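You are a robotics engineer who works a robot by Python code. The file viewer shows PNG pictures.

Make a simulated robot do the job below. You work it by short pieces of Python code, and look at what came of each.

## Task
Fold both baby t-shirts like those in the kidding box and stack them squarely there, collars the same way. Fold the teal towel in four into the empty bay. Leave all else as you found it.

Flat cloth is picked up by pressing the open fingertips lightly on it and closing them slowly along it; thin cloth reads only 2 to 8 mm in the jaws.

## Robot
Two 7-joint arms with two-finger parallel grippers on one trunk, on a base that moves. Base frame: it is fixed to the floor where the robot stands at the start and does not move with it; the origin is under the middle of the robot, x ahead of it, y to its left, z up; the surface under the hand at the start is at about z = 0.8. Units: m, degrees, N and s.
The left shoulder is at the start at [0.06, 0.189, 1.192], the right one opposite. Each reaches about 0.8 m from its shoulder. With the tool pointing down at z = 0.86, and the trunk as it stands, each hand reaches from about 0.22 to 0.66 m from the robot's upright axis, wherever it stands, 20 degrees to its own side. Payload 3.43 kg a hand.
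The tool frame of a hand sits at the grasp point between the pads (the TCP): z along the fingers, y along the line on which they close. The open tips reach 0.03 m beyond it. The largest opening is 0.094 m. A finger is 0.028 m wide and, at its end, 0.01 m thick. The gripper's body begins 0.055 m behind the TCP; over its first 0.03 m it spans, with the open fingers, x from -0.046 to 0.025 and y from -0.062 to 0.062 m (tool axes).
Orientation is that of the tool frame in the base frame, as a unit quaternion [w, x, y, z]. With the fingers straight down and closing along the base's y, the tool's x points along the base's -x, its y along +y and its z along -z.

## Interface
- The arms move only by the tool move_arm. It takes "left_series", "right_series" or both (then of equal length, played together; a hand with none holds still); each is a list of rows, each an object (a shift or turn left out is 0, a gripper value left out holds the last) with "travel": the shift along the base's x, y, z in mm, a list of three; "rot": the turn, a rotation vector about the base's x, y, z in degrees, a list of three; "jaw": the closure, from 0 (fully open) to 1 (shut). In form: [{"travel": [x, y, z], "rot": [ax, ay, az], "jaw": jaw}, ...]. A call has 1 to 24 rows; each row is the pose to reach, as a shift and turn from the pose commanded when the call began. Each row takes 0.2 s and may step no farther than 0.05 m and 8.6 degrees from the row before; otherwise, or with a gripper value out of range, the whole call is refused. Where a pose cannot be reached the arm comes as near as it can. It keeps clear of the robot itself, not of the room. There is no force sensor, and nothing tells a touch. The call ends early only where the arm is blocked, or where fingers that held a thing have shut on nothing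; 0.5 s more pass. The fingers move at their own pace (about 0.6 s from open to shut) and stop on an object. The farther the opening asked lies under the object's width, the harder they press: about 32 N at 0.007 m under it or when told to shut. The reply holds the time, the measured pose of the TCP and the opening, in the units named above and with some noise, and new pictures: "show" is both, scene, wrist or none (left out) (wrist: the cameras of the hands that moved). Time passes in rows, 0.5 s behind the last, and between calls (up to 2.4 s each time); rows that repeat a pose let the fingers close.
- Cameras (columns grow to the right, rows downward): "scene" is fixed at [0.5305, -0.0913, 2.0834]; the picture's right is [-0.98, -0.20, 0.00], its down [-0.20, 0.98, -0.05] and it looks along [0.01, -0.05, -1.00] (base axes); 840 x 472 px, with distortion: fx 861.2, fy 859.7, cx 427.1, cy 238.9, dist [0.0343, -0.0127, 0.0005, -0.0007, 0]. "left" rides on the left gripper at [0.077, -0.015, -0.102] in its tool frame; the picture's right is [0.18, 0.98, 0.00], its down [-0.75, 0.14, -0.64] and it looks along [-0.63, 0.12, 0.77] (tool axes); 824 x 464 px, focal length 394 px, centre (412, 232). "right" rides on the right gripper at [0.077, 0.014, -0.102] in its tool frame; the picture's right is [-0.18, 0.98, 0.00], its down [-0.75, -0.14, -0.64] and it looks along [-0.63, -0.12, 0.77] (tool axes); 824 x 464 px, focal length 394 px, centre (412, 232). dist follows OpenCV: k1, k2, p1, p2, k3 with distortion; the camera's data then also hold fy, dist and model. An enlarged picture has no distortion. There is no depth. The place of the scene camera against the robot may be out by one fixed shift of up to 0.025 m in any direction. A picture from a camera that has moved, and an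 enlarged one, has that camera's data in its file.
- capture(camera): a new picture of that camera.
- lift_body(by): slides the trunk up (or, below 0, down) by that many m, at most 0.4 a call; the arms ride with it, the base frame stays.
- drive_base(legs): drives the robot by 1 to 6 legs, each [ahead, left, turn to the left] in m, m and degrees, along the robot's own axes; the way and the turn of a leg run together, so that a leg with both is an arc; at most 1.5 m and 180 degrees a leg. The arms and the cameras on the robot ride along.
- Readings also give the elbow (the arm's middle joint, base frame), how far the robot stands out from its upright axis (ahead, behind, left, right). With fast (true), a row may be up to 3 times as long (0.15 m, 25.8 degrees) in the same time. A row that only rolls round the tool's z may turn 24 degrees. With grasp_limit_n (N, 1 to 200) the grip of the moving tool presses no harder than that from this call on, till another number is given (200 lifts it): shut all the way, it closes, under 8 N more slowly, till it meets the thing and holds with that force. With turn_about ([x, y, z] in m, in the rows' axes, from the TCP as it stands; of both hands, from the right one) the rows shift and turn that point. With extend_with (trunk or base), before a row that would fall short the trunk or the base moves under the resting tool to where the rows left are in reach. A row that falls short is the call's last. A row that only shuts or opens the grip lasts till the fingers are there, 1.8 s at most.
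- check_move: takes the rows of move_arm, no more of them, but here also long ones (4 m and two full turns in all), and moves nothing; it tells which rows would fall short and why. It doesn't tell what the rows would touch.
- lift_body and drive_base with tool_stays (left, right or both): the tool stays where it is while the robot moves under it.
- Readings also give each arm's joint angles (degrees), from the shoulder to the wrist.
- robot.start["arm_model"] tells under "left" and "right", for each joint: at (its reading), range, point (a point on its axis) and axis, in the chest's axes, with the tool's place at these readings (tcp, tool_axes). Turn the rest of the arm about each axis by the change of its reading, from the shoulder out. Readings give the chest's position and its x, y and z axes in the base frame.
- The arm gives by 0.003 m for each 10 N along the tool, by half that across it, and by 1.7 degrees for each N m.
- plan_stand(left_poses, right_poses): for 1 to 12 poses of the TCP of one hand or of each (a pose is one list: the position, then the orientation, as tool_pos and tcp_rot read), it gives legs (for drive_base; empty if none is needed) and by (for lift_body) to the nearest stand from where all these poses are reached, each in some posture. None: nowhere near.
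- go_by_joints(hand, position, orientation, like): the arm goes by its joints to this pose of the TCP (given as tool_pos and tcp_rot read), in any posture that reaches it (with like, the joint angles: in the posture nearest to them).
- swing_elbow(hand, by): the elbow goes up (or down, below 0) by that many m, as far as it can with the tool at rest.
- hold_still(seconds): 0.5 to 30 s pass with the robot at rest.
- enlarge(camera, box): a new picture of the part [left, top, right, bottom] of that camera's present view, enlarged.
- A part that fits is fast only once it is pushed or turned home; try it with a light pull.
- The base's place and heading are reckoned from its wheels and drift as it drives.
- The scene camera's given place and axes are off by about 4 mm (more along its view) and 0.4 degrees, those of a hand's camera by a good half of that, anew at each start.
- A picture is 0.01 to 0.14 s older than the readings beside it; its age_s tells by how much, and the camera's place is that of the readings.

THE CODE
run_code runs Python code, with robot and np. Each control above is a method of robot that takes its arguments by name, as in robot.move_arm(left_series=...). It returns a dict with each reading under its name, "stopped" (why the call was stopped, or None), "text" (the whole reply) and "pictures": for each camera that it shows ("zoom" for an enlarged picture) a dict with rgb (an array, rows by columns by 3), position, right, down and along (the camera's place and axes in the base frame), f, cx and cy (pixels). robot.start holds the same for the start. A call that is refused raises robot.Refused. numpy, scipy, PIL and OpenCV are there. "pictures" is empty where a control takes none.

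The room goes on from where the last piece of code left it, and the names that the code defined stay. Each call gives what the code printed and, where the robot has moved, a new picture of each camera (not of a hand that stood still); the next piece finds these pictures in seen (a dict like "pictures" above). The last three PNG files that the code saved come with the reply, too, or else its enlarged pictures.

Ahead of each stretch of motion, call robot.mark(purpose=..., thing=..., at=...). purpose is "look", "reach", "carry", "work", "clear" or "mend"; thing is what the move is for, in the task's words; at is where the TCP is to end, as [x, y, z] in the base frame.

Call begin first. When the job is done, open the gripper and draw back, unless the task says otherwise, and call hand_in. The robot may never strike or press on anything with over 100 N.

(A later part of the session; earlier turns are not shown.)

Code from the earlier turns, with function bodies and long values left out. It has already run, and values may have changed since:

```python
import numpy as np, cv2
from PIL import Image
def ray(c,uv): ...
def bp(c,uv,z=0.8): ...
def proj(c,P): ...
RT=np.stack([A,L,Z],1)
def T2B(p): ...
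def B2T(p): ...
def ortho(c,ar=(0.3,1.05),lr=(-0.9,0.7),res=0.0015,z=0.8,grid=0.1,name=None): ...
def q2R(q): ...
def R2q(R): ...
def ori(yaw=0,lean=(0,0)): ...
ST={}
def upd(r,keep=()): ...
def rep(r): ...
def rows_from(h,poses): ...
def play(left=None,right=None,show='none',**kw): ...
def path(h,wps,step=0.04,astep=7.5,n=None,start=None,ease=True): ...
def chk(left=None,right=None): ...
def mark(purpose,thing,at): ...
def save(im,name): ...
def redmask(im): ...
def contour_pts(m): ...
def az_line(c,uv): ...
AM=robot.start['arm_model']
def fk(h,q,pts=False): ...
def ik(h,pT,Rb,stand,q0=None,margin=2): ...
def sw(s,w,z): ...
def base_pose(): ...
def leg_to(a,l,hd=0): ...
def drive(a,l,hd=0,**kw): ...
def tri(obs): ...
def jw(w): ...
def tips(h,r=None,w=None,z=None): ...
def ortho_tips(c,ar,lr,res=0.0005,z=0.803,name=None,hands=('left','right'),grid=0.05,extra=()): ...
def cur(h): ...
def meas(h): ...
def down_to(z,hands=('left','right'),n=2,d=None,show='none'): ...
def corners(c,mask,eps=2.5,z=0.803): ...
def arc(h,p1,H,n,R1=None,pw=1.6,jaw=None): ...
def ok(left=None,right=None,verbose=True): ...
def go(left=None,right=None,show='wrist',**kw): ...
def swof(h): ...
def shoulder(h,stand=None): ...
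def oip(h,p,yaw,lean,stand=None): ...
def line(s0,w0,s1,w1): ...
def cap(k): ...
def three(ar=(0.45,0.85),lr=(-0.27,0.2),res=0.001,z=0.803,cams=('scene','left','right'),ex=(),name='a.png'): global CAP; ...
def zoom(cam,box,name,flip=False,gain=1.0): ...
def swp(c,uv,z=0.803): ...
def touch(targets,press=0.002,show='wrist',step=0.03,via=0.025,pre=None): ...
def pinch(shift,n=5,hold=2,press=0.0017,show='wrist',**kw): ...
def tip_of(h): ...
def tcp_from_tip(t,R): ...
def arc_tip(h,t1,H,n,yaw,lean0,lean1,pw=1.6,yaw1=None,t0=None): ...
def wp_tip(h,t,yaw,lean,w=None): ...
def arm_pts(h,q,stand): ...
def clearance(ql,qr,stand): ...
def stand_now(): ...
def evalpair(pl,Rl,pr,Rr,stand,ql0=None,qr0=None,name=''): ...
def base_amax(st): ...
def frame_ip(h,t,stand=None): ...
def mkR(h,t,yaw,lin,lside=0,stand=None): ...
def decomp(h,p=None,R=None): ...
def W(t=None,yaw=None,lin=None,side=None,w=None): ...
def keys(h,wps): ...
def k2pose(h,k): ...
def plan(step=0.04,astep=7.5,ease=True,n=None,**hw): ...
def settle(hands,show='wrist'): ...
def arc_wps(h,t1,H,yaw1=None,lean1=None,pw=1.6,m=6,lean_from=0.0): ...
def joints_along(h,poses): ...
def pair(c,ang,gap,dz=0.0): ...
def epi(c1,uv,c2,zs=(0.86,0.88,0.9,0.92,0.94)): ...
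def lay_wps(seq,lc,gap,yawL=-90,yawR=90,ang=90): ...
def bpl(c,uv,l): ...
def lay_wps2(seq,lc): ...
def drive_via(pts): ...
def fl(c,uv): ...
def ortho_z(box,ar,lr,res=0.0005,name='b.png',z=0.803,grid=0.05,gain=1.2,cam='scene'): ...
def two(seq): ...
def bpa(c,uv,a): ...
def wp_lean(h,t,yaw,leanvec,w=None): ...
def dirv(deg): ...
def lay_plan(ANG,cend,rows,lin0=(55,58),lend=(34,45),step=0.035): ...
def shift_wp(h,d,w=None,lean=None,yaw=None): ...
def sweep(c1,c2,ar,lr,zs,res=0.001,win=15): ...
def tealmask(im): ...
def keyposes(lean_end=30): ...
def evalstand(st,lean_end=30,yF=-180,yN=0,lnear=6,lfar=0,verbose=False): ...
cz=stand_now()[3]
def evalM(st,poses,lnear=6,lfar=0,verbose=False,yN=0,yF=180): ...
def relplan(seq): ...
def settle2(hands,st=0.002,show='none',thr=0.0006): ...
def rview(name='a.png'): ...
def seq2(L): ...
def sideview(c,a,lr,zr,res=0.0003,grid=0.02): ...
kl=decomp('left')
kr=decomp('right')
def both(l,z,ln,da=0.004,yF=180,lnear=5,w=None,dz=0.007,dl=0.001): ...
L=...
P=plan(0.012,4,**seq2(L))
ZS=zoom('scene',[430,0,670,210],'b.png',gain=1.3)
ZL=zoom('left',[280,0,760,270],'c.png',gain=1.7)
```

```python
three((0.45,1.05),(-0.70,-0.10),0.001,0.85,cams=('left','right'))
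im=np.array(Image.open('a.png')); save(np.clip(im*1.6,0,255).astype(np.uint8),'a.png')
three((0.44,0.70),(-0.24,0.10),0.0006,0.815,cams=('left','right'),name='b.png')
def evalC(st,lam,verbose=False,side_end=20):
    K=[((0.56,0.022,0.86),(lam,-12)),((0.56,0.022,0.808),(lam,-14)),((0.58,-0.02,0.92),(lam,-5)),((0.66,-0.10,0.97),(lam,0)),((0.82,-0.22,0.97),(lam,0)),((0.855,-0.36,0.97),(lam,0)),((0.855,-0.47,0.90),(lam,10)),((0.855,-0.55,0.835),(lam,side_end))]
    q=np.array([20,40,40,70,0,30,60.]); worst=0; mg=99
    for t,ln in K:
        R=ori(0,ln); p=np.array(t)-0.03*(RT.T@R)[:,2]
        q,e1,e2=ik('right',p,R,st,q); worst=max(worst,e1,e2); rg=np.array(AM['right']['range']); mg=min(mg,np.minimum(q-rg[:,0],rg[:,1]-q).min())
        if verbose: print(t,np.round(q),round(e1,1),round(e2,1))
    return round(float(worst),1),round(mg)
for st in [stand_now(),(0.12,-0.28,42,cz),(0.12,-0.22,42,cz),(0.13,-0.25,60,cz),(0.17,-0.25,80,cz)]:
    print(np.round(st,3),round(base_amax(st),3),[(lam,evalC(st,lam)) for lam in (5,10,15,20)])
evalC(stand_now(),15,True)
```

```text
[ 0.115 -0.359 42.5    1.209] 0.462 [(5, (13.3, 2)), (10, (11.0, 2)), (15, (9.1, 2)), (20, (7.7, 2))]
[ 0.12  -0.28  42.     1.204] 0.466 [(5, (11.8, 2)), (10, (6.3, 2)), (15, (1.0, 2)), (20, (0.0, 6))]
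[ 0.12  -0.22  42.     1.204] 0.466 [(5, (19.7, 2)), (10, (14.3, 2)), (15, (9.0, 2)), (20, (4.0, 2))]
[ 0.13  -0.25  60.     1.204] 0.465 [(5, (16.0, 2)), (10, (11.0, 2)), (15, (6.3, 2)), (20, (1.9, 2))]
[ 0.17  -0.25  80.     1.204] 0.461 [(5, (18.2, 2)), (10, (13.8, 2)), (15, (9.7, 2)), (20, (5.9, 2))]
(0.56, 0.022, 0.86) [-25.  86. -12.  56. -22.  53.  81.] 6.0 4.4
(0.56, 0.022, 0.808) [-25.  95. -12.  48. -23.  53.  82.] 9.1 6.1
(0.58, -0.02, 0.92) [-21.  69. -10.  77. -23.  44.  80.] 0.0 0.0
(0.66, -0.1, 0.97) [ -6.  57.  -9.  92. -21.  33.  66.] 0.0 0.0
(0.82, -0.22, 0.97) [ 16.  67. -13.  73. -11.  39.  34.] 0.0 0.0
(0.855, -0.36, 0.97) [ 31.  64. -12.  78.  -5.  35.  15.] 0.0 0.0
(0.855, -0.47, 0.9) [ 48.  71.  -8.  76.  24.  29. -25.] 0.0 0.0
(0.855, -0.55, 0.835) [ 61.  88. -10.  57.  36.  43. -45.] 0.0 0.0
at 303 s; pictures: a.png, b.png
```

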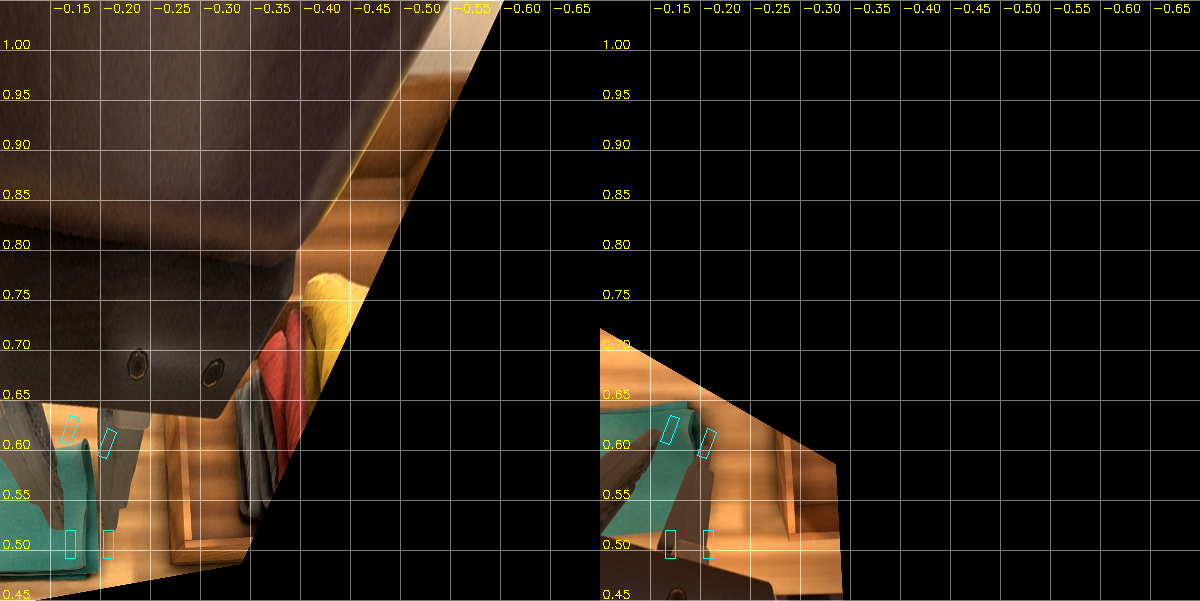

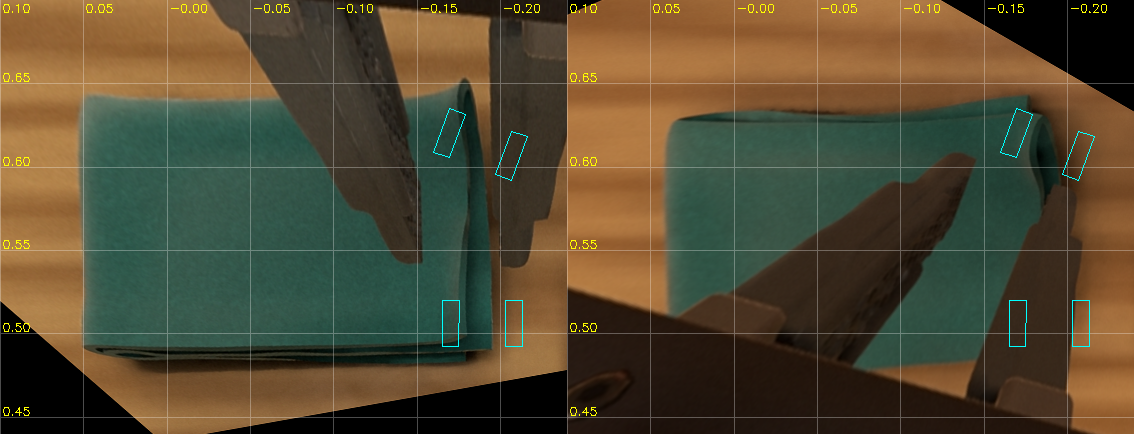

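```python
mark('reach','teal towel',[0.552,0.028,0.838])
P=plan(0.04,8.2,left=[wp_lean('left',[0.46,-0.11,0.905],5,(4,2),0.04),wp_lean('left',[0.39,0.04,0.925],20,(0,0),0.05),wp_lean('left',[0.33,0.13,0.935],35,(0,0),0.06)],
  right=[wp_lean('right',[0.61,-0.17,0.893],135,(2,2),0.04),wp_lean('right',[0.585,-0.115,0.895],70,(7,-3),0.055),wp_lean('right',[0.555,-0.075,0.885],0,(12,-9),0.062)])
QL=joints_along('left',P['left']);QR=joints_along('right',P['right']); st=stand_now()
print(len(QL),[clearance(a,b,st)[0] for a,b in zip(QL,QR)]); print(np.round(QL[-1]),np.round(QR[-1]))
assert min(clearance(a,b,st)[0] for a,b in zip(QL,QR))>0.015
go(**P,show='none')
b,hd0=base_pose(); r=drive(0.119,-0.262,hd0)
print(decomp('right'))
three((0.44,0.70),(-0.22,0.12),0.0005,0.815,cams=('right',))
im=np.array(Image.open('a.png')); save(np.clip(im*1.5,0,255).astype(np.uint8),'a.png')
```

```text
24 [np.float64(0.02), np.float64(0.027), np.float64(0.036), np.float64(0.044), np.float64(0.053), np.float64(0.06), np.float64(0.067), np.float64(0.073), np.float64(0.08), np.float64(0.086), np.float64(0.092), np.float64(0.099), np.float64(0.106), np.float64(0.113), np.float64(0.121), np.float64(0.128), np.float64(0.136), np.float64(0.143), np.float64(0.146), np.float64(0.148), np.float64(0.149), np.float64(0.149), np.float64(0.145), np.float64(0.141)]
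[  4.  40.  20.  88.  -0.  32. -11.] [-20.  41.  55.  39. -20.  49.  76.]
left tcp [0.3292 0.1321 0.9648] z [ 0. -0. -1.] y [-0.57  0.82 -0.  ] w 0.0596 J [4.1, 39.1, 20.5, 88.8, 0.2, 31.4, -12.0] elb [0.21 0.01 1.38]
right tcp [ 0.5488 -0.0697  0.9142] z [ 0.21 -0.16 -0.97] y [ 0.02  0.99 -0.16] w 0.0625 J [-20.3, 40.9, 51.9, 44.1, -20.3, 47.5, 77.2] elb [ 0.41 -0.23  1.29]
t 308.7 base [ 0.1155 -0.3591] 42.5 chest z 1.2091 stopped None
left tcp [0.3308 0.2265 0.9651] z [ 0.  0. -1.] y [-0.57  0.82 -0.  ] w 0.0596 J [4.1, 38.9, 20.6, 89.0, 0.2, 31.3, -12.0] elb [0.21 0.1  1.38]
right tcp [0.5508 0.0257 0.9143] z [ 0.21 -0.16 -0.97] y [ 0.02  0.99 -0.16] w 0.0625 J [-20.3, 41.0, 51.8, 44.1, -20.3, 47.5, 77.2] elb [ 0.41 -0.13  1.29]
t 310.4 base [ 0.1179 -0.2631] 42.2 chest z 1.2091 stopped None
[  0.557    0.0209   0.8853  -0.129   -0.6208 -15.1317   0.062 ]
at 310 s; pictures: scene, right, left, a.png
```

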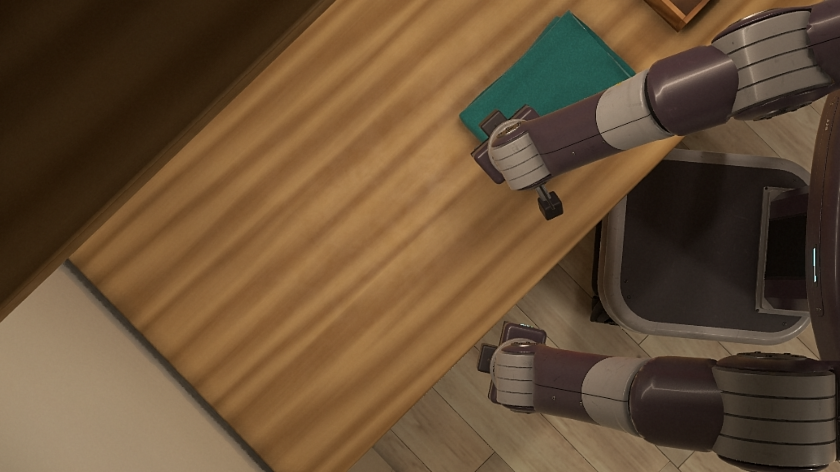

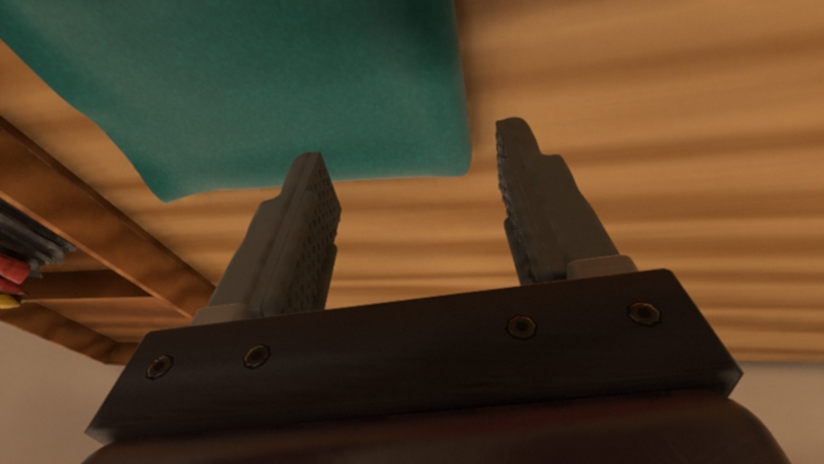

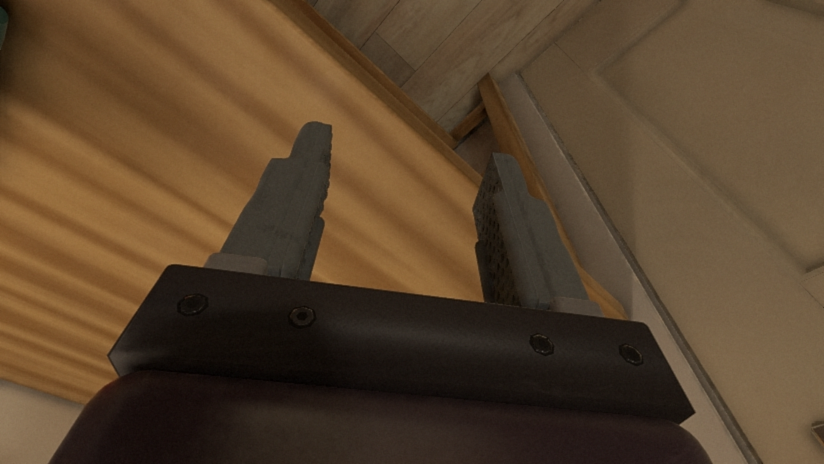

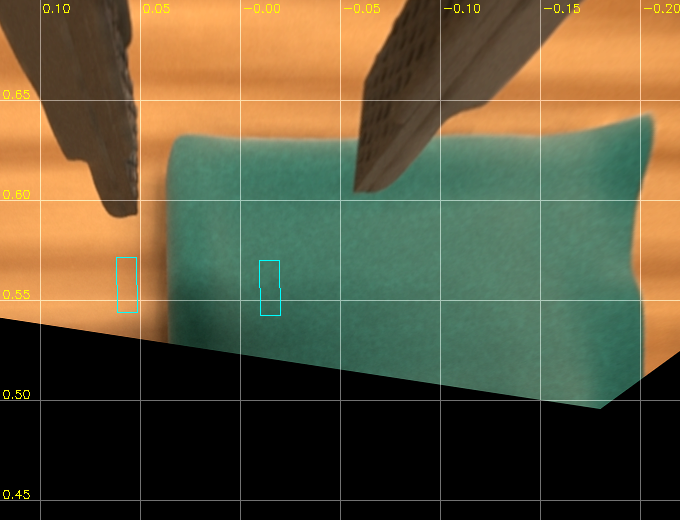

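```python
t=np.array([0.556,0.0175,0.809])
P=plan(0.025,5,right=[wp_lean('right',t+[0,0.002,0.03],0,(12,-12),0.052),wp_lean('right',t+[0,0,0.008],0,(12,-13),0.052),wp_lean('right',t,0,(12,-13),0.052)])
print(np.round(joints_along('right',P['right'])[-1]))
go(**P,show='wrist'); print(meas('right')-cur('right'))
zr=zoom('right',[230,20,630,245],'b.png',gain=1.6)
three((0.44,0.70),(-0.10,0.10),0.0004,0.81,cams=('right',))
im=np.array(Image.open('a.png')); save(np.clip(im*1.5,0,255).astype(np.uint8),'a.png')
```

```text
[-21.  60.  45.  34. -22.  50.  79.]
left tcp [0.331  0.2265 0.9649] z [ 0. -0. -1.] y [-0.57  0.82 -0.  ] w 0.0596 J [4.1, 38.7, 21.1, 88.6, 0.2, 31.4, -12.0] elb [0.21 0.1  1.38]
right tcp [0.5498 0.0244 0.8371] z [ 0.2  -0.23 -0.95] y [ 0.02  0.97 -0.23] w 0.0518 J [-21.0, 59.7, 42.8, 38.2, -22.4, 47.9, 79.7] elb [ 0.42 -0.11  1.22]
t 311.7 base [ 0.1178 -0.2632] 42.2 chest z 1.2091 stopped None
[-0.0001  0.0002 -0.0005]
at 312 s; pictures: scene, right, b.png, a.png
```

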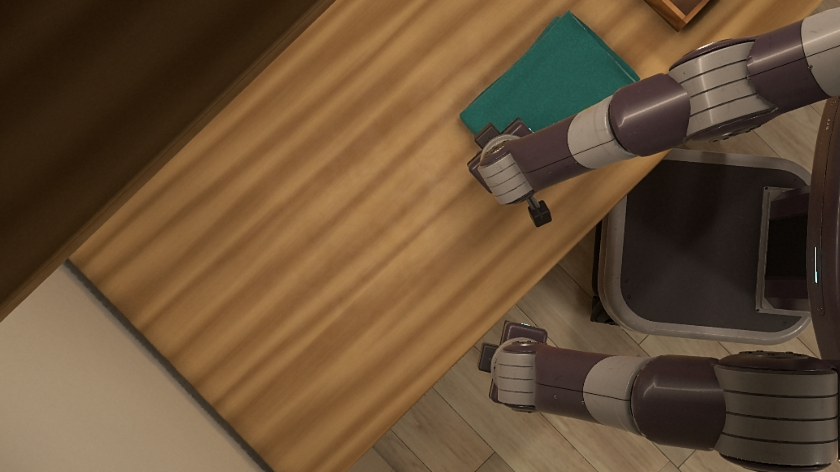

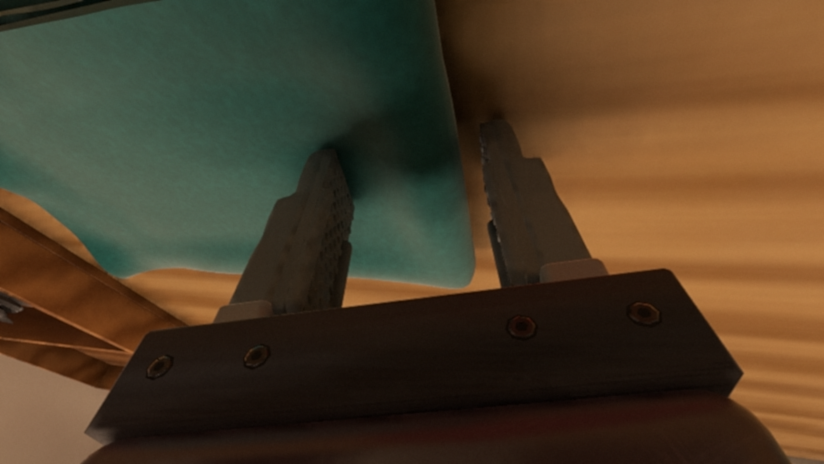

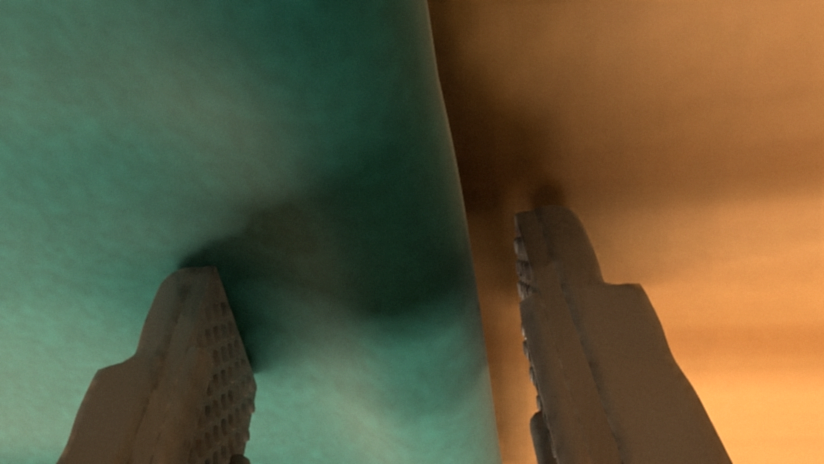

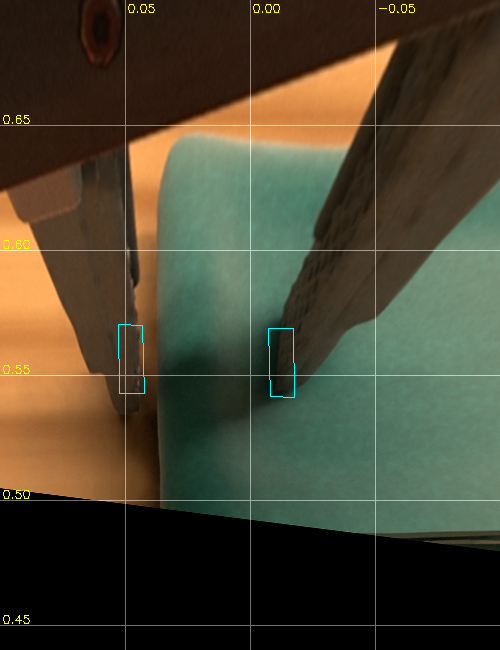

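```python
play(right=[(T2B(cur('right')-[0,0,0.004]),ST['right']['R'],ST['right']['jaw'])])
settle2(('right',),st=0.002,thr=0.0006)
p=cur('right').copy(); p[2]=meas('right')[2]-0.001; R_=ST['right']['R']; yv=(RT.T@R_)[:,1]; print(yv)
rows=[]
for w in (0.046,0.040,0.034,0.028,0.022,0.016):
    d=-0.45*(0.052-w)*yv; d[2]*=0.7; rows.append((T2B(p+d),R_,jw(w)))
rows+=[(rows[-1][0],R_,1.0)]*2
r=go(right=rows,show='wrist')
zr=zoom('right',[230,20,630,245],'b.png',gain=1.7)
```

```text
give {'right': 0.0003} {'right': 0.8036}
give {'right': 0.0022} {'right': 0.8016}
[ 0.0236  0.9745 -0.2233]
left tcp [0.331  0.2266 0.9648] z [ 0. -0. -1.] y [-0.57  0.82 -0.  ] w 0.0596 J [4.1, 38.7, 21.1, 88.5, 0.2, 31.4, -12.0] elb [0.21 0.1  1.38]
right tcp [0.55   0.0096 0.8364] z [ 0.2  -0.22 -0.95] y [ 0.02  0.97 -0.22] w 0.01 J [-20.2, 56.3, 46.1, 41.0, -23.7, 45.0, 80.5] elb [ 0.42 -0.11  1.23]
t 315.3 base [ 0.1178 -0.2632] 42.2 chest z 1.2093 stopped None
at 315 s; pictures: scene, right, b.png
```

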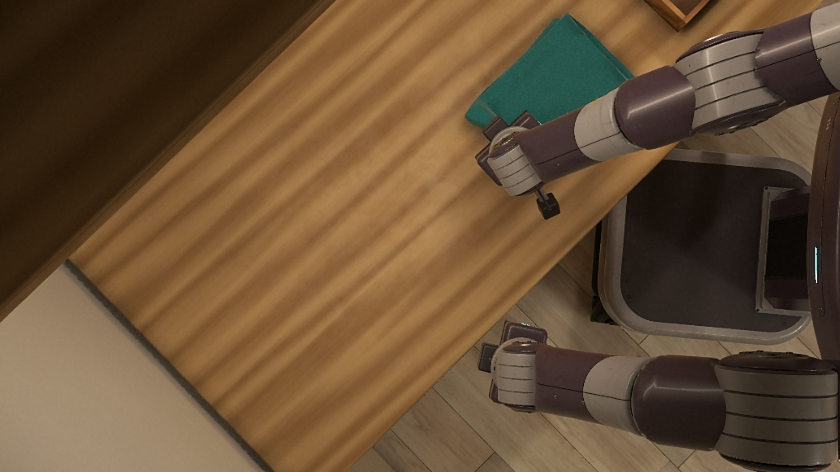

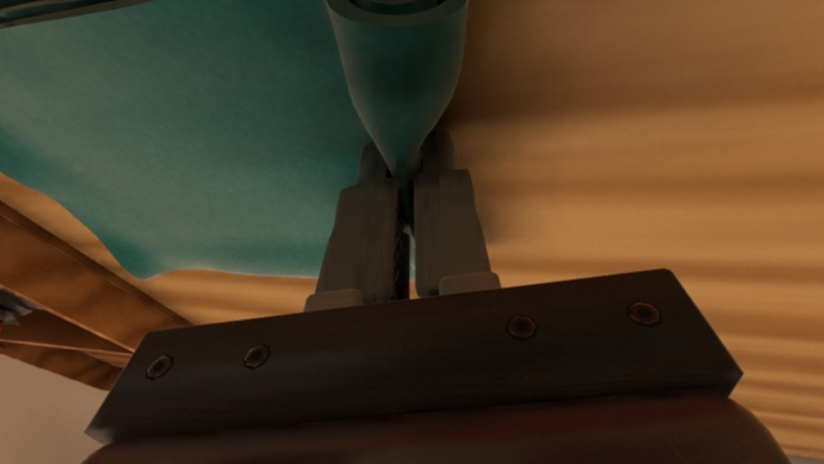

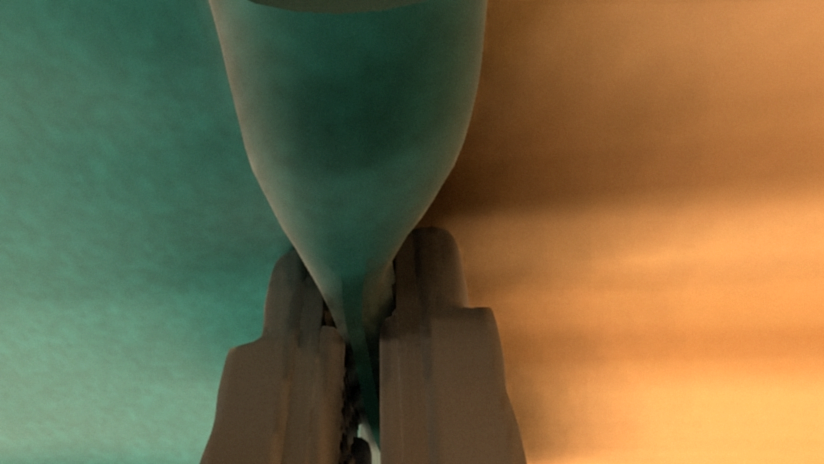

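```python
k=decomp('right'); print(k)
mark('carry','teal towel',[0.85,-0.54,0.865])
P=plan(0.025,5,right=[wp_lean('right',[0.556,-0.005,0.85],0,(12,-12)),wp_lean('right',[0.558,-0.04,0.935],0,(13,-8)),wp_lean('right',[0.565,-0.085,1.0],0,(14,-3)),wp_lean('right',[0.59,-0.11,1.025],0,(15,0))])
print(len(P['right']),np.round(joints_along('right',P['right'])[[0,4,-1]]))
go(**P,show='wrist')
ZS=zoom('scene',[480,0,760,200],'b.png',gain=1.3)
```

```text
[  0.5556   0.0017   0.8068  -0.      -3.3984 -17.3623   0.    ]
11 [[-20.  54.  46.  42. -23.  46.  80.]
 [-17.  28.  55.  59. -24.  42.  78.]
 [ -4.  -2.  58.  83. -20.  33.  62.]]
left tcp [0.3315 0.2263 0.9648] z [ 0. -0. -1.] y [-0.57  0.82 -0.  ] w 0.0596 J [4.1, 38.8, 21.1, 88.4, 0.2, 31.5, -12.0] elb [0.21 0.1  1.38]
right tcp [ 0.5829 -0.1108  1.0535] z [ 0.26 -0.01 -0.97] y [ 0.    1.   -0.01] w 0.0096 J [-4.3, -3.3, 58.0, 83.6, -20.5, 33.3, 63.3] elb [ 0.39 -0.26  1.43]
t 318.0 base [ 0.1178 -0.2632] 42.2 chest z 1.2092 stopped None
at 318 s; pictures: scene, right, b.png
```

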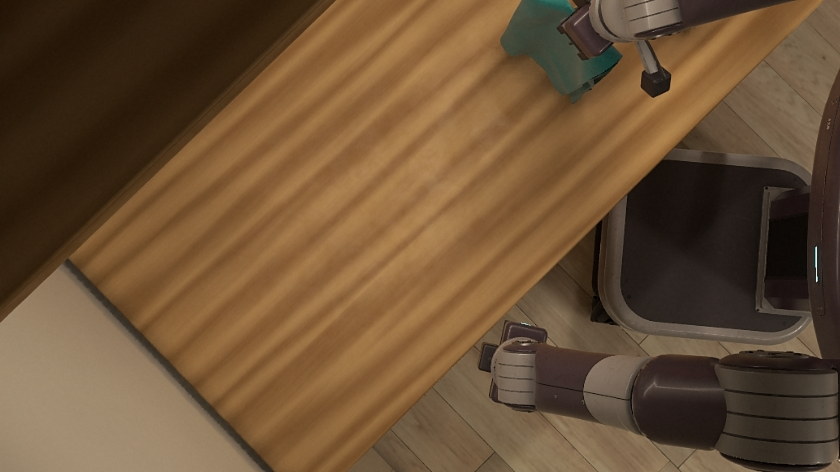

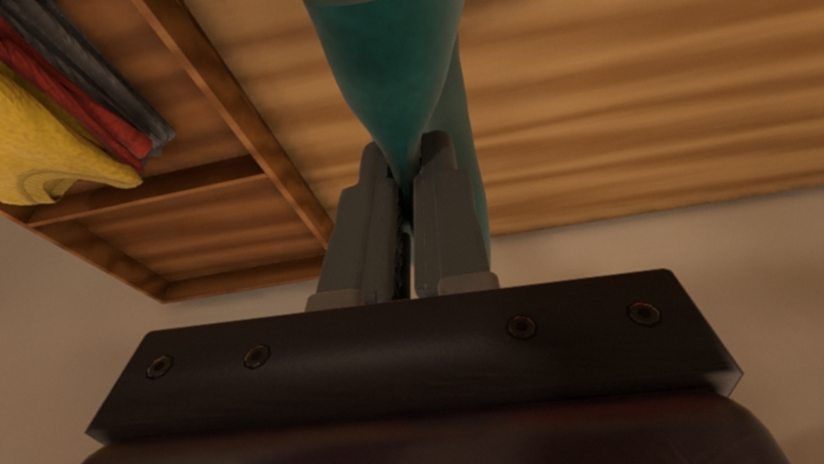

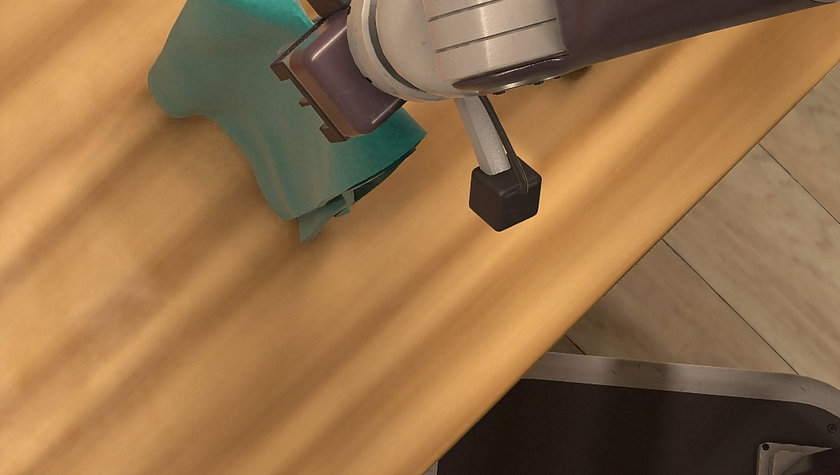

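```python
ZB=zoom('right',[0,90,380,304],'b.png',gain=1.7)
ZB2=zoom('right',[0,0,560,315],'c.png',gain=1.7)
a1=ortho(ZB2,(0.60,1.02),(-0.68,-0.22),0.0008,0.85,grid=0.05); a2=ortho(ZB2,(0.60,1.02),(-0.68,-0.22),0.0008,0.805,grid=0.05)
save(np.clip(np.hstack([a1,a2])*1.7,0,255).astype(np.uint8),'a.png')
```

```text
at 321 s; pictures: b.png, c.png, a.png
```

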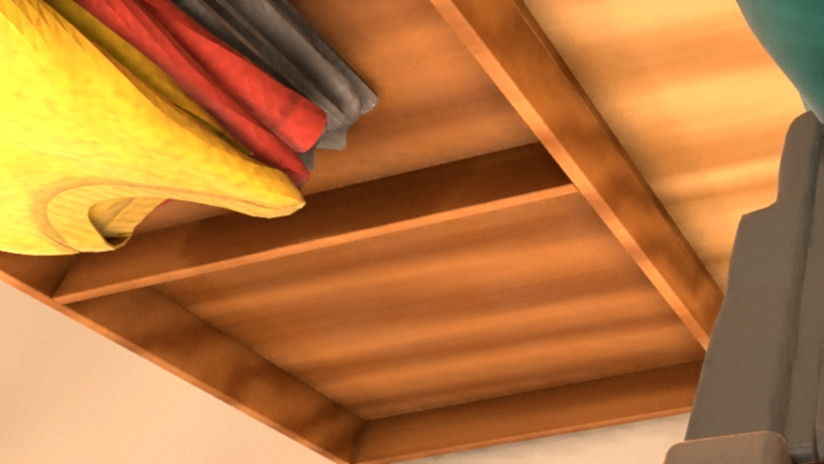

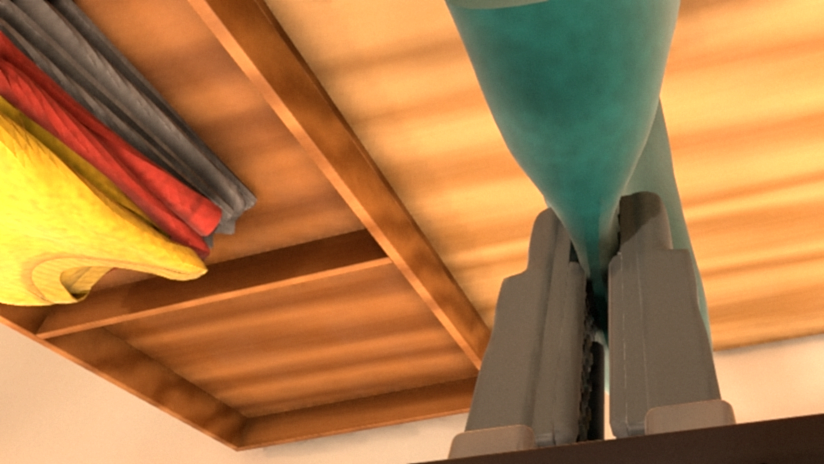

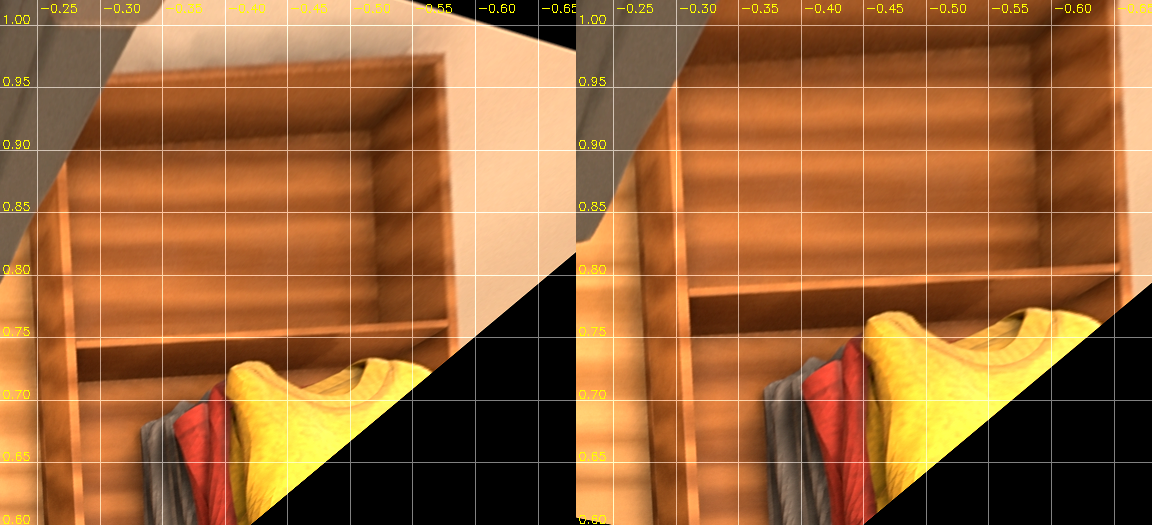

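```python
s0=robot.start['pictures']['scene']['rgb']; print(robot.start['pictures'].keys())
allp=[(k,v) for k,v in globals().items() if isinstance(v,dict) and 'rgb' in v and 'position' in v]
print([(k,np.round(B2T(np.array(v['position'])),2).tolist()) for k,v in allp])
c=cap('right')
a1=ortho(c,(0.5,1.05),(-0.65,0.5),0.0012,0.80,grid=0.1)
save(np.clip(a1*1.6,0,255).astype(np.uint8),'a.png')
sc=cap('scene')['rgb']
save(np.vstack([cv2.resize(x[0:70,600:780],None,fx=4,fy=4,interpolation=cv2.INTER_CUBIC) for x in (s0,sc)]),'b.png')
```

```text
dict_keys(['scene', 'right', 'left'])
[('v', [0.22, 0.31, 1.09]), ('S', [0.49, 0.22, 2.08]), ('C1', [0.4, -0.46, 1.22]), ('Z1', [0.4, -0.46, 1.22]), ('Z1b', [0.4, -0.46, 1.22]), ('Z2', [0.43, 0.09, 1.09]), ('L1', [0.43, 0.09, 1.09]), ('Z3', [0.43, 0.09, 1.09]), ('c', [0.49, 0.22, 2.08]), ('C2', [0.51, -0.45, 1.22]), ('L2', [0.53, 0.09, 1.09]), ('PL', [0.38, 0.09, 0.96]), ('PR', [0.52, -0.27, 0.96]), ('Sc', [0.49, 0.22, 2.08]), ('ZT1', [0.49, 0.22, 2.08]), ('ZY', [0.64, 0.38, 1.03]), ('ZY1', [0.64, 0.38, 1.03]), ('ZY2', [0.64, 0.38, 1.03]), ('CY', [0.64, 0.38, 1.03]), ('ZS', [0.49, 0.22, 2.08]), ('ZY3', [0.71, 0.33, 0.96]), ('ZY4', [0.72, 0.33, 0.92]), ('ZY5', [0.72, 0.34, 0.92]), ('CS', [0.49, 0.22, 2.08]), ('ZL', [0.42, -0.21, 1.02]), ('ZR', [0.56, -0.24, 0.94]), ('ZT2', [0.49, 0.22, 2.08]), ('ZT0', [0.49, 0.22, 2.08]), ('z1', [0.49, 0.22, 2.08]), ('z2', [0.49, 0.22, 2.08]), ('zl', [0.41, 0.24, 0.93]), ('zr', [0.45, 0.04, 0.91]), ('ZB', [0.48, -0.1, 1.13]), ('ZB2', [0.48, -0.1, 1.13])]
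at 322 s; pictures: a.png, b.png
```

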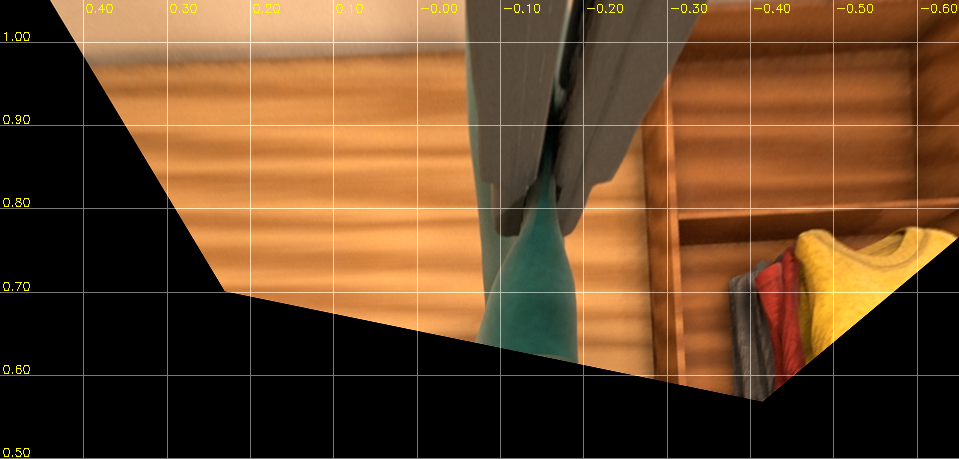

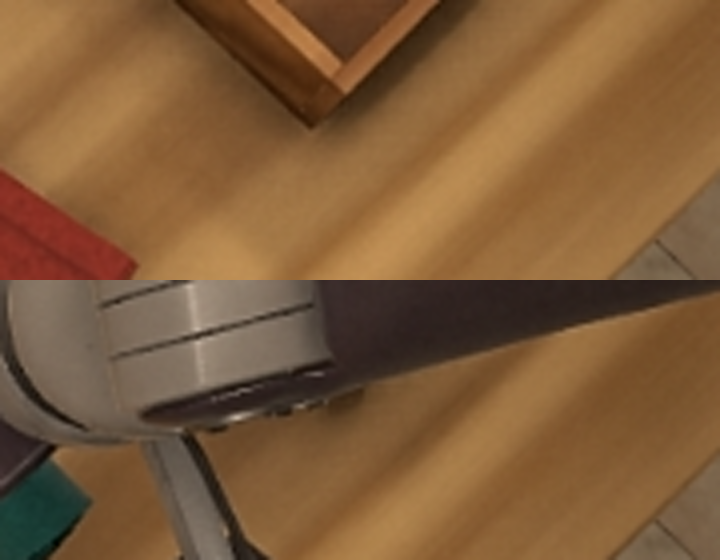

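```python
wps=[wp_lean('right',[0.72,-0.135,1.02],1,(15,0)),wp_lean('right',[0.82,-0.17,1.005],2,(16,0)),wp_lean('right',[0.85,-0.235,0.978],3,(16,0)),wp_lean('right',[0.855,-0.32,0.955],3,(16,2)),wp_lean('right',[0.860,-0.40,0.935],3,(16,4)),wp_lean('right',[0.863,-0.45,0.912],3,(16,7))]
P=plan(0.024,5,right=wps)
fin=wp_lean('right',[0.866,-0.51,0.83],3,(17,18))
Pall=plan(0.024,5,right=wps+[fin]); print(len(P['right']),ok(**Pall))
Q=joints_along('right',Pall['right']); st=stand_now()
def topz(q):
    m=0;fa=0
    for a,b,r_ in arm_pts('right',q,st):
        pts=a+np.linspace(0,1,20)[:,None]*(b-a); s=pts[pts[:,0]+r_>0.68]
        if len(s): m=max(m,(s[:,2]+r_).max())
        s=pts[pts[:,2]+r_*0.5>1.12]
        if len(s): fa=max(fa,(s[:,0]+r_).max())
    return round(m,3),round(fa,3)
for q,(p,_,_) in list(zip(Q,Pall['right']))[::2]: print(np.round(B2T(p),3),np.round(q),topz(q))
```

```text
23 True
[ 0.598 -0.112  1.054] [ -2.  -0.  57.  81. -19.  33.  60.] (0, np.float64(0.624))
[ 0.633 -0.117  1.053] [  2.   5.  54.  76. -17.  34.  53.] (0, np.float64(0.659))
[ 0.674 -0.126  1.051] [  7.  12.  51.  71. -15.  36.  46.] (np.float64(1.215), np.float64(0.701))
[ 0.72  -0.137  1.048] [ 11.  20.  46.  64. -13.  38.  39.] (np.float64(1.313), np.float64(0.747))
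[ 0.775 -0.151  1.042] [ 16.  30.  40.  55. -10.  41.  32.] (np.float64(1.343), np.float64(0.801))
[ 0.817 -0.175  1.031] [20. 39. 36. 48. -9. 43. 25.] (np.float64(1.353), np.float64(0.843))
[ 0.84  -0.227  1.01 ] [27. 43. 35. 46. -7. 41. 17.] (np.float64(1.371), np.float64(0.853))
[ 0.845 -0.283  0.993] [33. 42. 37. 47. -2. 38.  8.] (np.float64(1.365), np.float64(0.854))
[ 0.848 -0.339  0.979] [40. 43. 38. 47.  3. 36. -3.] (np.float64(1.357), np.float64(0.853))
[ 0.851 -0.393  0.967] [ 47.  46.  38.  45.   8.  36. -14.] (np.float64(1.346), np.float64(0.852))
[ 0.854 -0.442  0.948] [ 53.  52.  36.  41.  14.  38. -24.] (np.float64(1.326), np.float64(0.85))
[ 0.856 -0.477  0.921] [ 58.  60.  32.  35.  20.  42. -33.] (np.float64(1.296), np.float64(0.842))
[ 0.857 -0.502  0.889] [ 62.  71.  26.  28.  26.  47. -40.] (np.float64(1.255), np.float64(0.811))
[ 0.857 -0.519  0.857] [ 65.  86.  16.  20.  29.  53. -43.] (np.float64(1.206), np.float64(0.757))
at 322 s; pictures: scene
```

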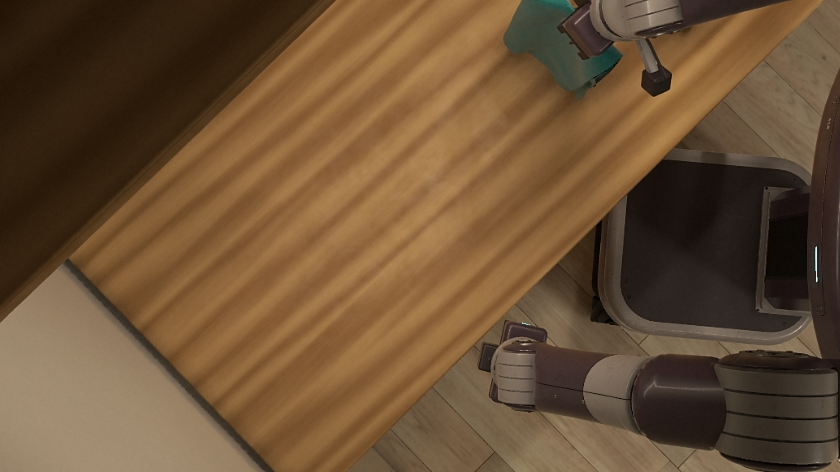

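```python
print([(np.round(a,3),np.round(b,3),r_) for a,b,r_ in arm_pts('right',ST['r']['right_joint angles'],stand_now())])
def topz2(q,st,a0=0.68):
    m=0
    for a,b,r_ in arm_pts('right',q,st):
        for p in a+np.linspace(0,1,25)[:,None]*(b-a):
            d=max(0,a0-p[0])
            if d<r_: m=max(m,p[2]+np.sqrt(r_**2-d*d))
    return round(float(m),3)
wps=[wp_lean('right',[0.72,-0.135,1.01],1,(15,0)),wp_lean('right',[0.82,-0.165,0.995],2,(17,0)),wp_lean('right',[0.85,-0.235,0.965],3,(17,0)),wp_lean('right',[0.855,-0.32,0.948],3,(17,2)),wp_lean('right',[0.860,-0.40,0.932],3,(17,4)),wp_lean('right',[0.863,-0.45,0.912],3,(17,7))]
Pall=plan(0.024,5,right=wps+[fin])
for dz in (0,-0.05,-0.08):
    st=stand_now(); st=st[:3]+(st[3]+dz,); q=ST['r']['right_joint angles']; out=[]
    for p,R,j in Pall['right'][::2]+[Pall['right'][-1]]:
        q,e1,e2=ik('right',B2T(p),R,st,q); out.append((topz2(q,st),int(q[5]),round(float(e1),1)))
    print(dz,out)
```

```text
[(array([ 0.288, -0.364,  1.21 ]), array([ 0.281, -0.371,  1.368]), 0.06), (array([ 0.281, -0.371,  1.368]), array([ 0.384, -0.262,  1.432]), 0.06), (array([ 0.384, -0.262,  1.432]), array([ 0.442, -0.202,  1.39 ]), 0.06), (array([ 0.442, -0.202,  1.39 ]), array([ 0.526, -0.113,  1.253]), 0.042), (array([ 0.526, -0.113,  1.253]), array([ 0.553, -0.114,  1.152]), 0.04), (array([ 0.571, -0.144,  1.131]), array([ 0.572, -0.084,  1.131]), 0.034), (array([ 0.519, -0.113,  1.163]), array([ 0.475, -0.113,  1.136]), 0.02), (array([ 0.566, -0.114,  1.104]), array([ 0.584, -0.114,  1.036]), 0.015)]
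0 [(0.0, 33, 0.0), (0.0, 33, 0.0), (1.176, 34, 0.0), (1.282, 36, 0.0), (1.314, 39, 0.0), (1.324, 40, 0.0), (1.34, 38, 0.0), (1.34, 34, 0.0), (1.336, 33, 0.0), (1.328, 34, 0.0), (1.31, 36, 0.0), (1.282, 40, 0.0), (1.243, 45, 0.0), (1.195, 52, 0.0), (1.195, 52, 0.0)]
-0.05 [(0.0, 40, 0.0), (0.0, 40, 0.0), (1.176, 41, 0.0), (1.279, 43, 0.0), (1.303, 45, 0.0), (1.309, 46, 0.0), (1.312, 43, 0.0), (1.316, 40, 0.0), (1.315, 38, 0.0), (1.309, 38, 0.0), (1.294, 40, 0.0), (1.269, 43, 0.0), (1.235, 48, 0.0), (1.195, 52, 0.0), (1.195, 52, 0.0)]
-0.08 [(0.0, 45, 0.0), (0.0, 45, 0.0), (1.176, 46, 0.0), (1.277, 47, 0.0), (1.297, 49, 0.0), (1.3, 50, 0.0), (1.292, 47, 0.0), (1.297, 43, 0.0), (1.298, 41, 0.0), (1.294, 42, 0.0), (1.282, 43, 0.0), (1.259, 46, 0.0), (1.227, 49, 0.0), (1.195, 52, 0.0), (1.195, 52, 0.0)]
at 322 s; pictures: none, as the robot has not moved
```

```python
r=robot.lift_body(by=-0.05,tool_stays='right'); upd(r); rep(r)
P=plan(0.024,5,right=wps); Pall=plan(0.024,5,right=wps+[fin]); assert ok(**Pall)
print(len(P['right']))
go(**P,show='wrist')
c=cap('right'); save(np.clip(c['rgb']*1.7,0,255).astype(np.uint8),'b.png')
```

```text
left tcp [0.3312 0.2261 0.9158] z [ 0. -0. -1.] y [-0.57  0.82 -0.  ] w 0.0596 J [4.1, 38.5, 21.9, 87.8, 0.2, 31.5, -12.0] elb [0.21 0.1  1.33]
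right tcp [ 0.5832 -0.1112  1.0543] z [ 0.26 -0.   -0.97] y [0. 1. 0.] w 0.0096 J [-4.0, -8.1, 55.0, 83.4, -16.7, 40.5, 58.5] elb [ 0.37 -0.28  1.4 ]
t 323.0 base [ 0.1178 -0.2632] 42.2 chest z 1.1609 stopped None
23
left tcp [0.3317 0.2255 0.9154] z [ 0.  0. -1.] y [-0.57  0.82 -0.  ] w 0.0596 J [4.1, 37.5, 24.5, 86.0, 0.2, 31.8, -12.0] elb [0.21 0.1  1.33]
right tcp [ 0.8543 -0.4535  0.9403] z [ 0.3   0.12 -0.95] y [-0.07  0.99  0.1 ] w 0.0096 J [55.4, 45.1, 35.0, 46.0, 16.8, 39.6, -27.7] elb [ 0.56 -0.42  1.27]
t 328.9 base [ 0.1178 -0.2632] 42.2 chest z 1.1622 stopped None
at 329 s; pictures: scene, right, left, b.png
```

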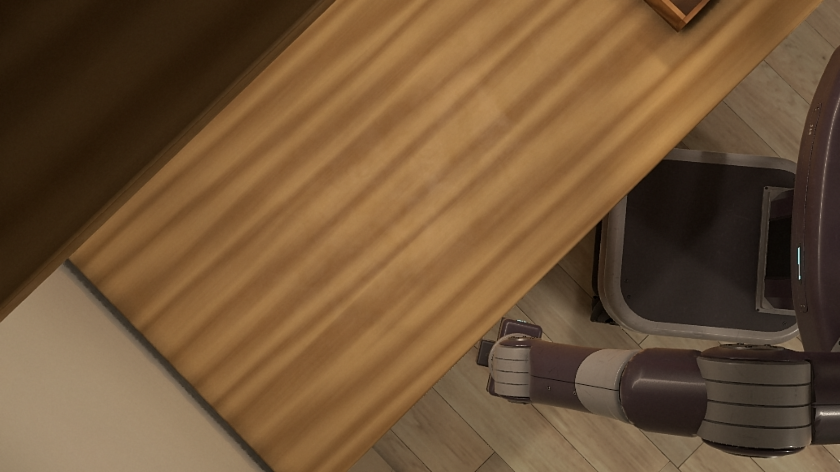

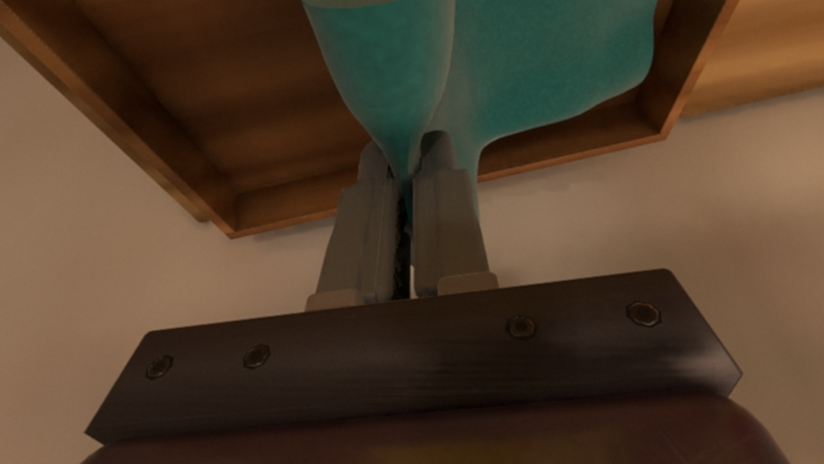

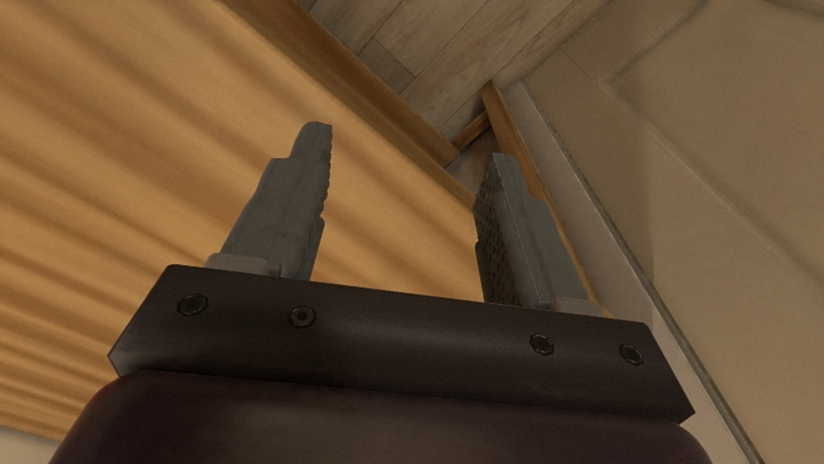

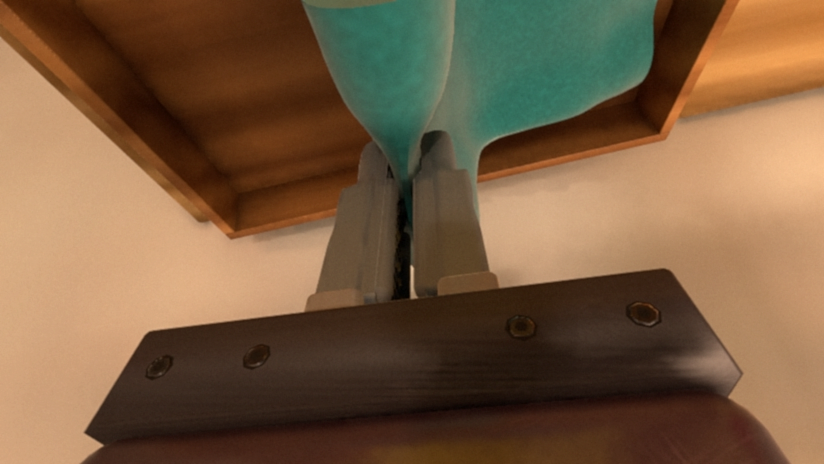

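```python
c=cap('right')
ims=[ortho_tips(c,(0.78,1.02),(-0.62,-0.24),0.0006,z) for z in (0.845,0.822,0.803)]
save(np.clip(np.vstack(ims)*1.7,0,255).astype(np.uint8),'a.png')
zr=zoom('right',[440,0,760,180],'b.png',gain=1.9)
```

```text
at 329 s; pictures: a.png, b.png
```

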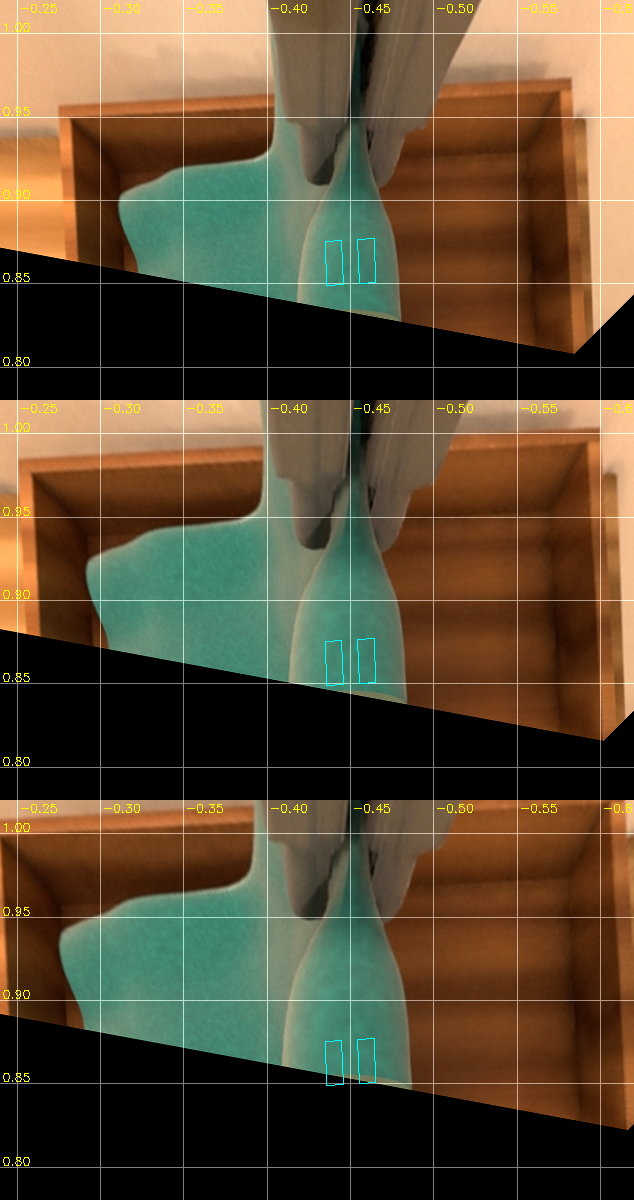

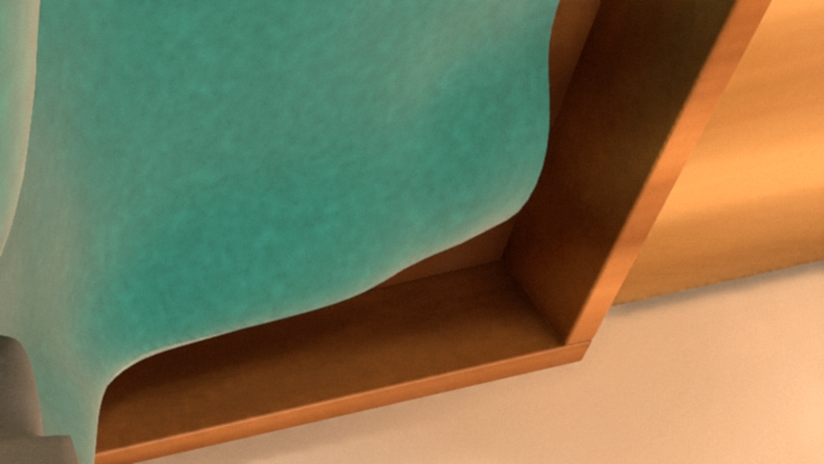

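```python
P=plan(0.014,4,right=[wp_lean('right',[0.862,-0.483,0.876],3,(18,13)),wp_lean('right',[0.862,-0.505,0.832],3,(18,19))])
print(len(P['right']),np.round(joints_along('right',P['right'])[-1]))
go(**P,show='wrist'); print(meas('right')-cur('right'))
c=cap('right'); save(np.clip(c['rgb']*1.7,0,255).astype(np.uint8),'b.png')
ims=[ortho_tips(c,(0.76,1.02),(-0.62,-0.24),0.0006,z) for z in (0.845,0.822)]
save(np.clip(np.vstack(ims)*1.7,0,255).astype(np.uint8),'a.png')
```

```text
8 [ 65.  71.  25.  29.  32.  51. -46.]
left tcp [0.3316 0.2256 0.9153] z [ 0.  0. -1.] y [-0.57  0.82 -0.  ] w 0.0596 J [4.2, 37.6, 24.5, 86.0, 0.2, 31.8, -12.1] elb [0.21 0.1  1.33]
right tcp [ 0.8524 -0.5135  0.8582] z [ 0.31  0.32 -0.89] y [-0.11  0.95  0.31] w 0.0092 J [66.0, 67.8, 27.6, 30.3, 33.4, 49.7, -47.9] elb [ 0.57 -0.48  1.17]
t 331.0 base [ 0.1178 -0.2632] 42.2 chest z 1.1622 stopped None
[-0.0005  0.0011 -0.0007]
at 331 s; pictures: scene, right, b.png, a.png
```

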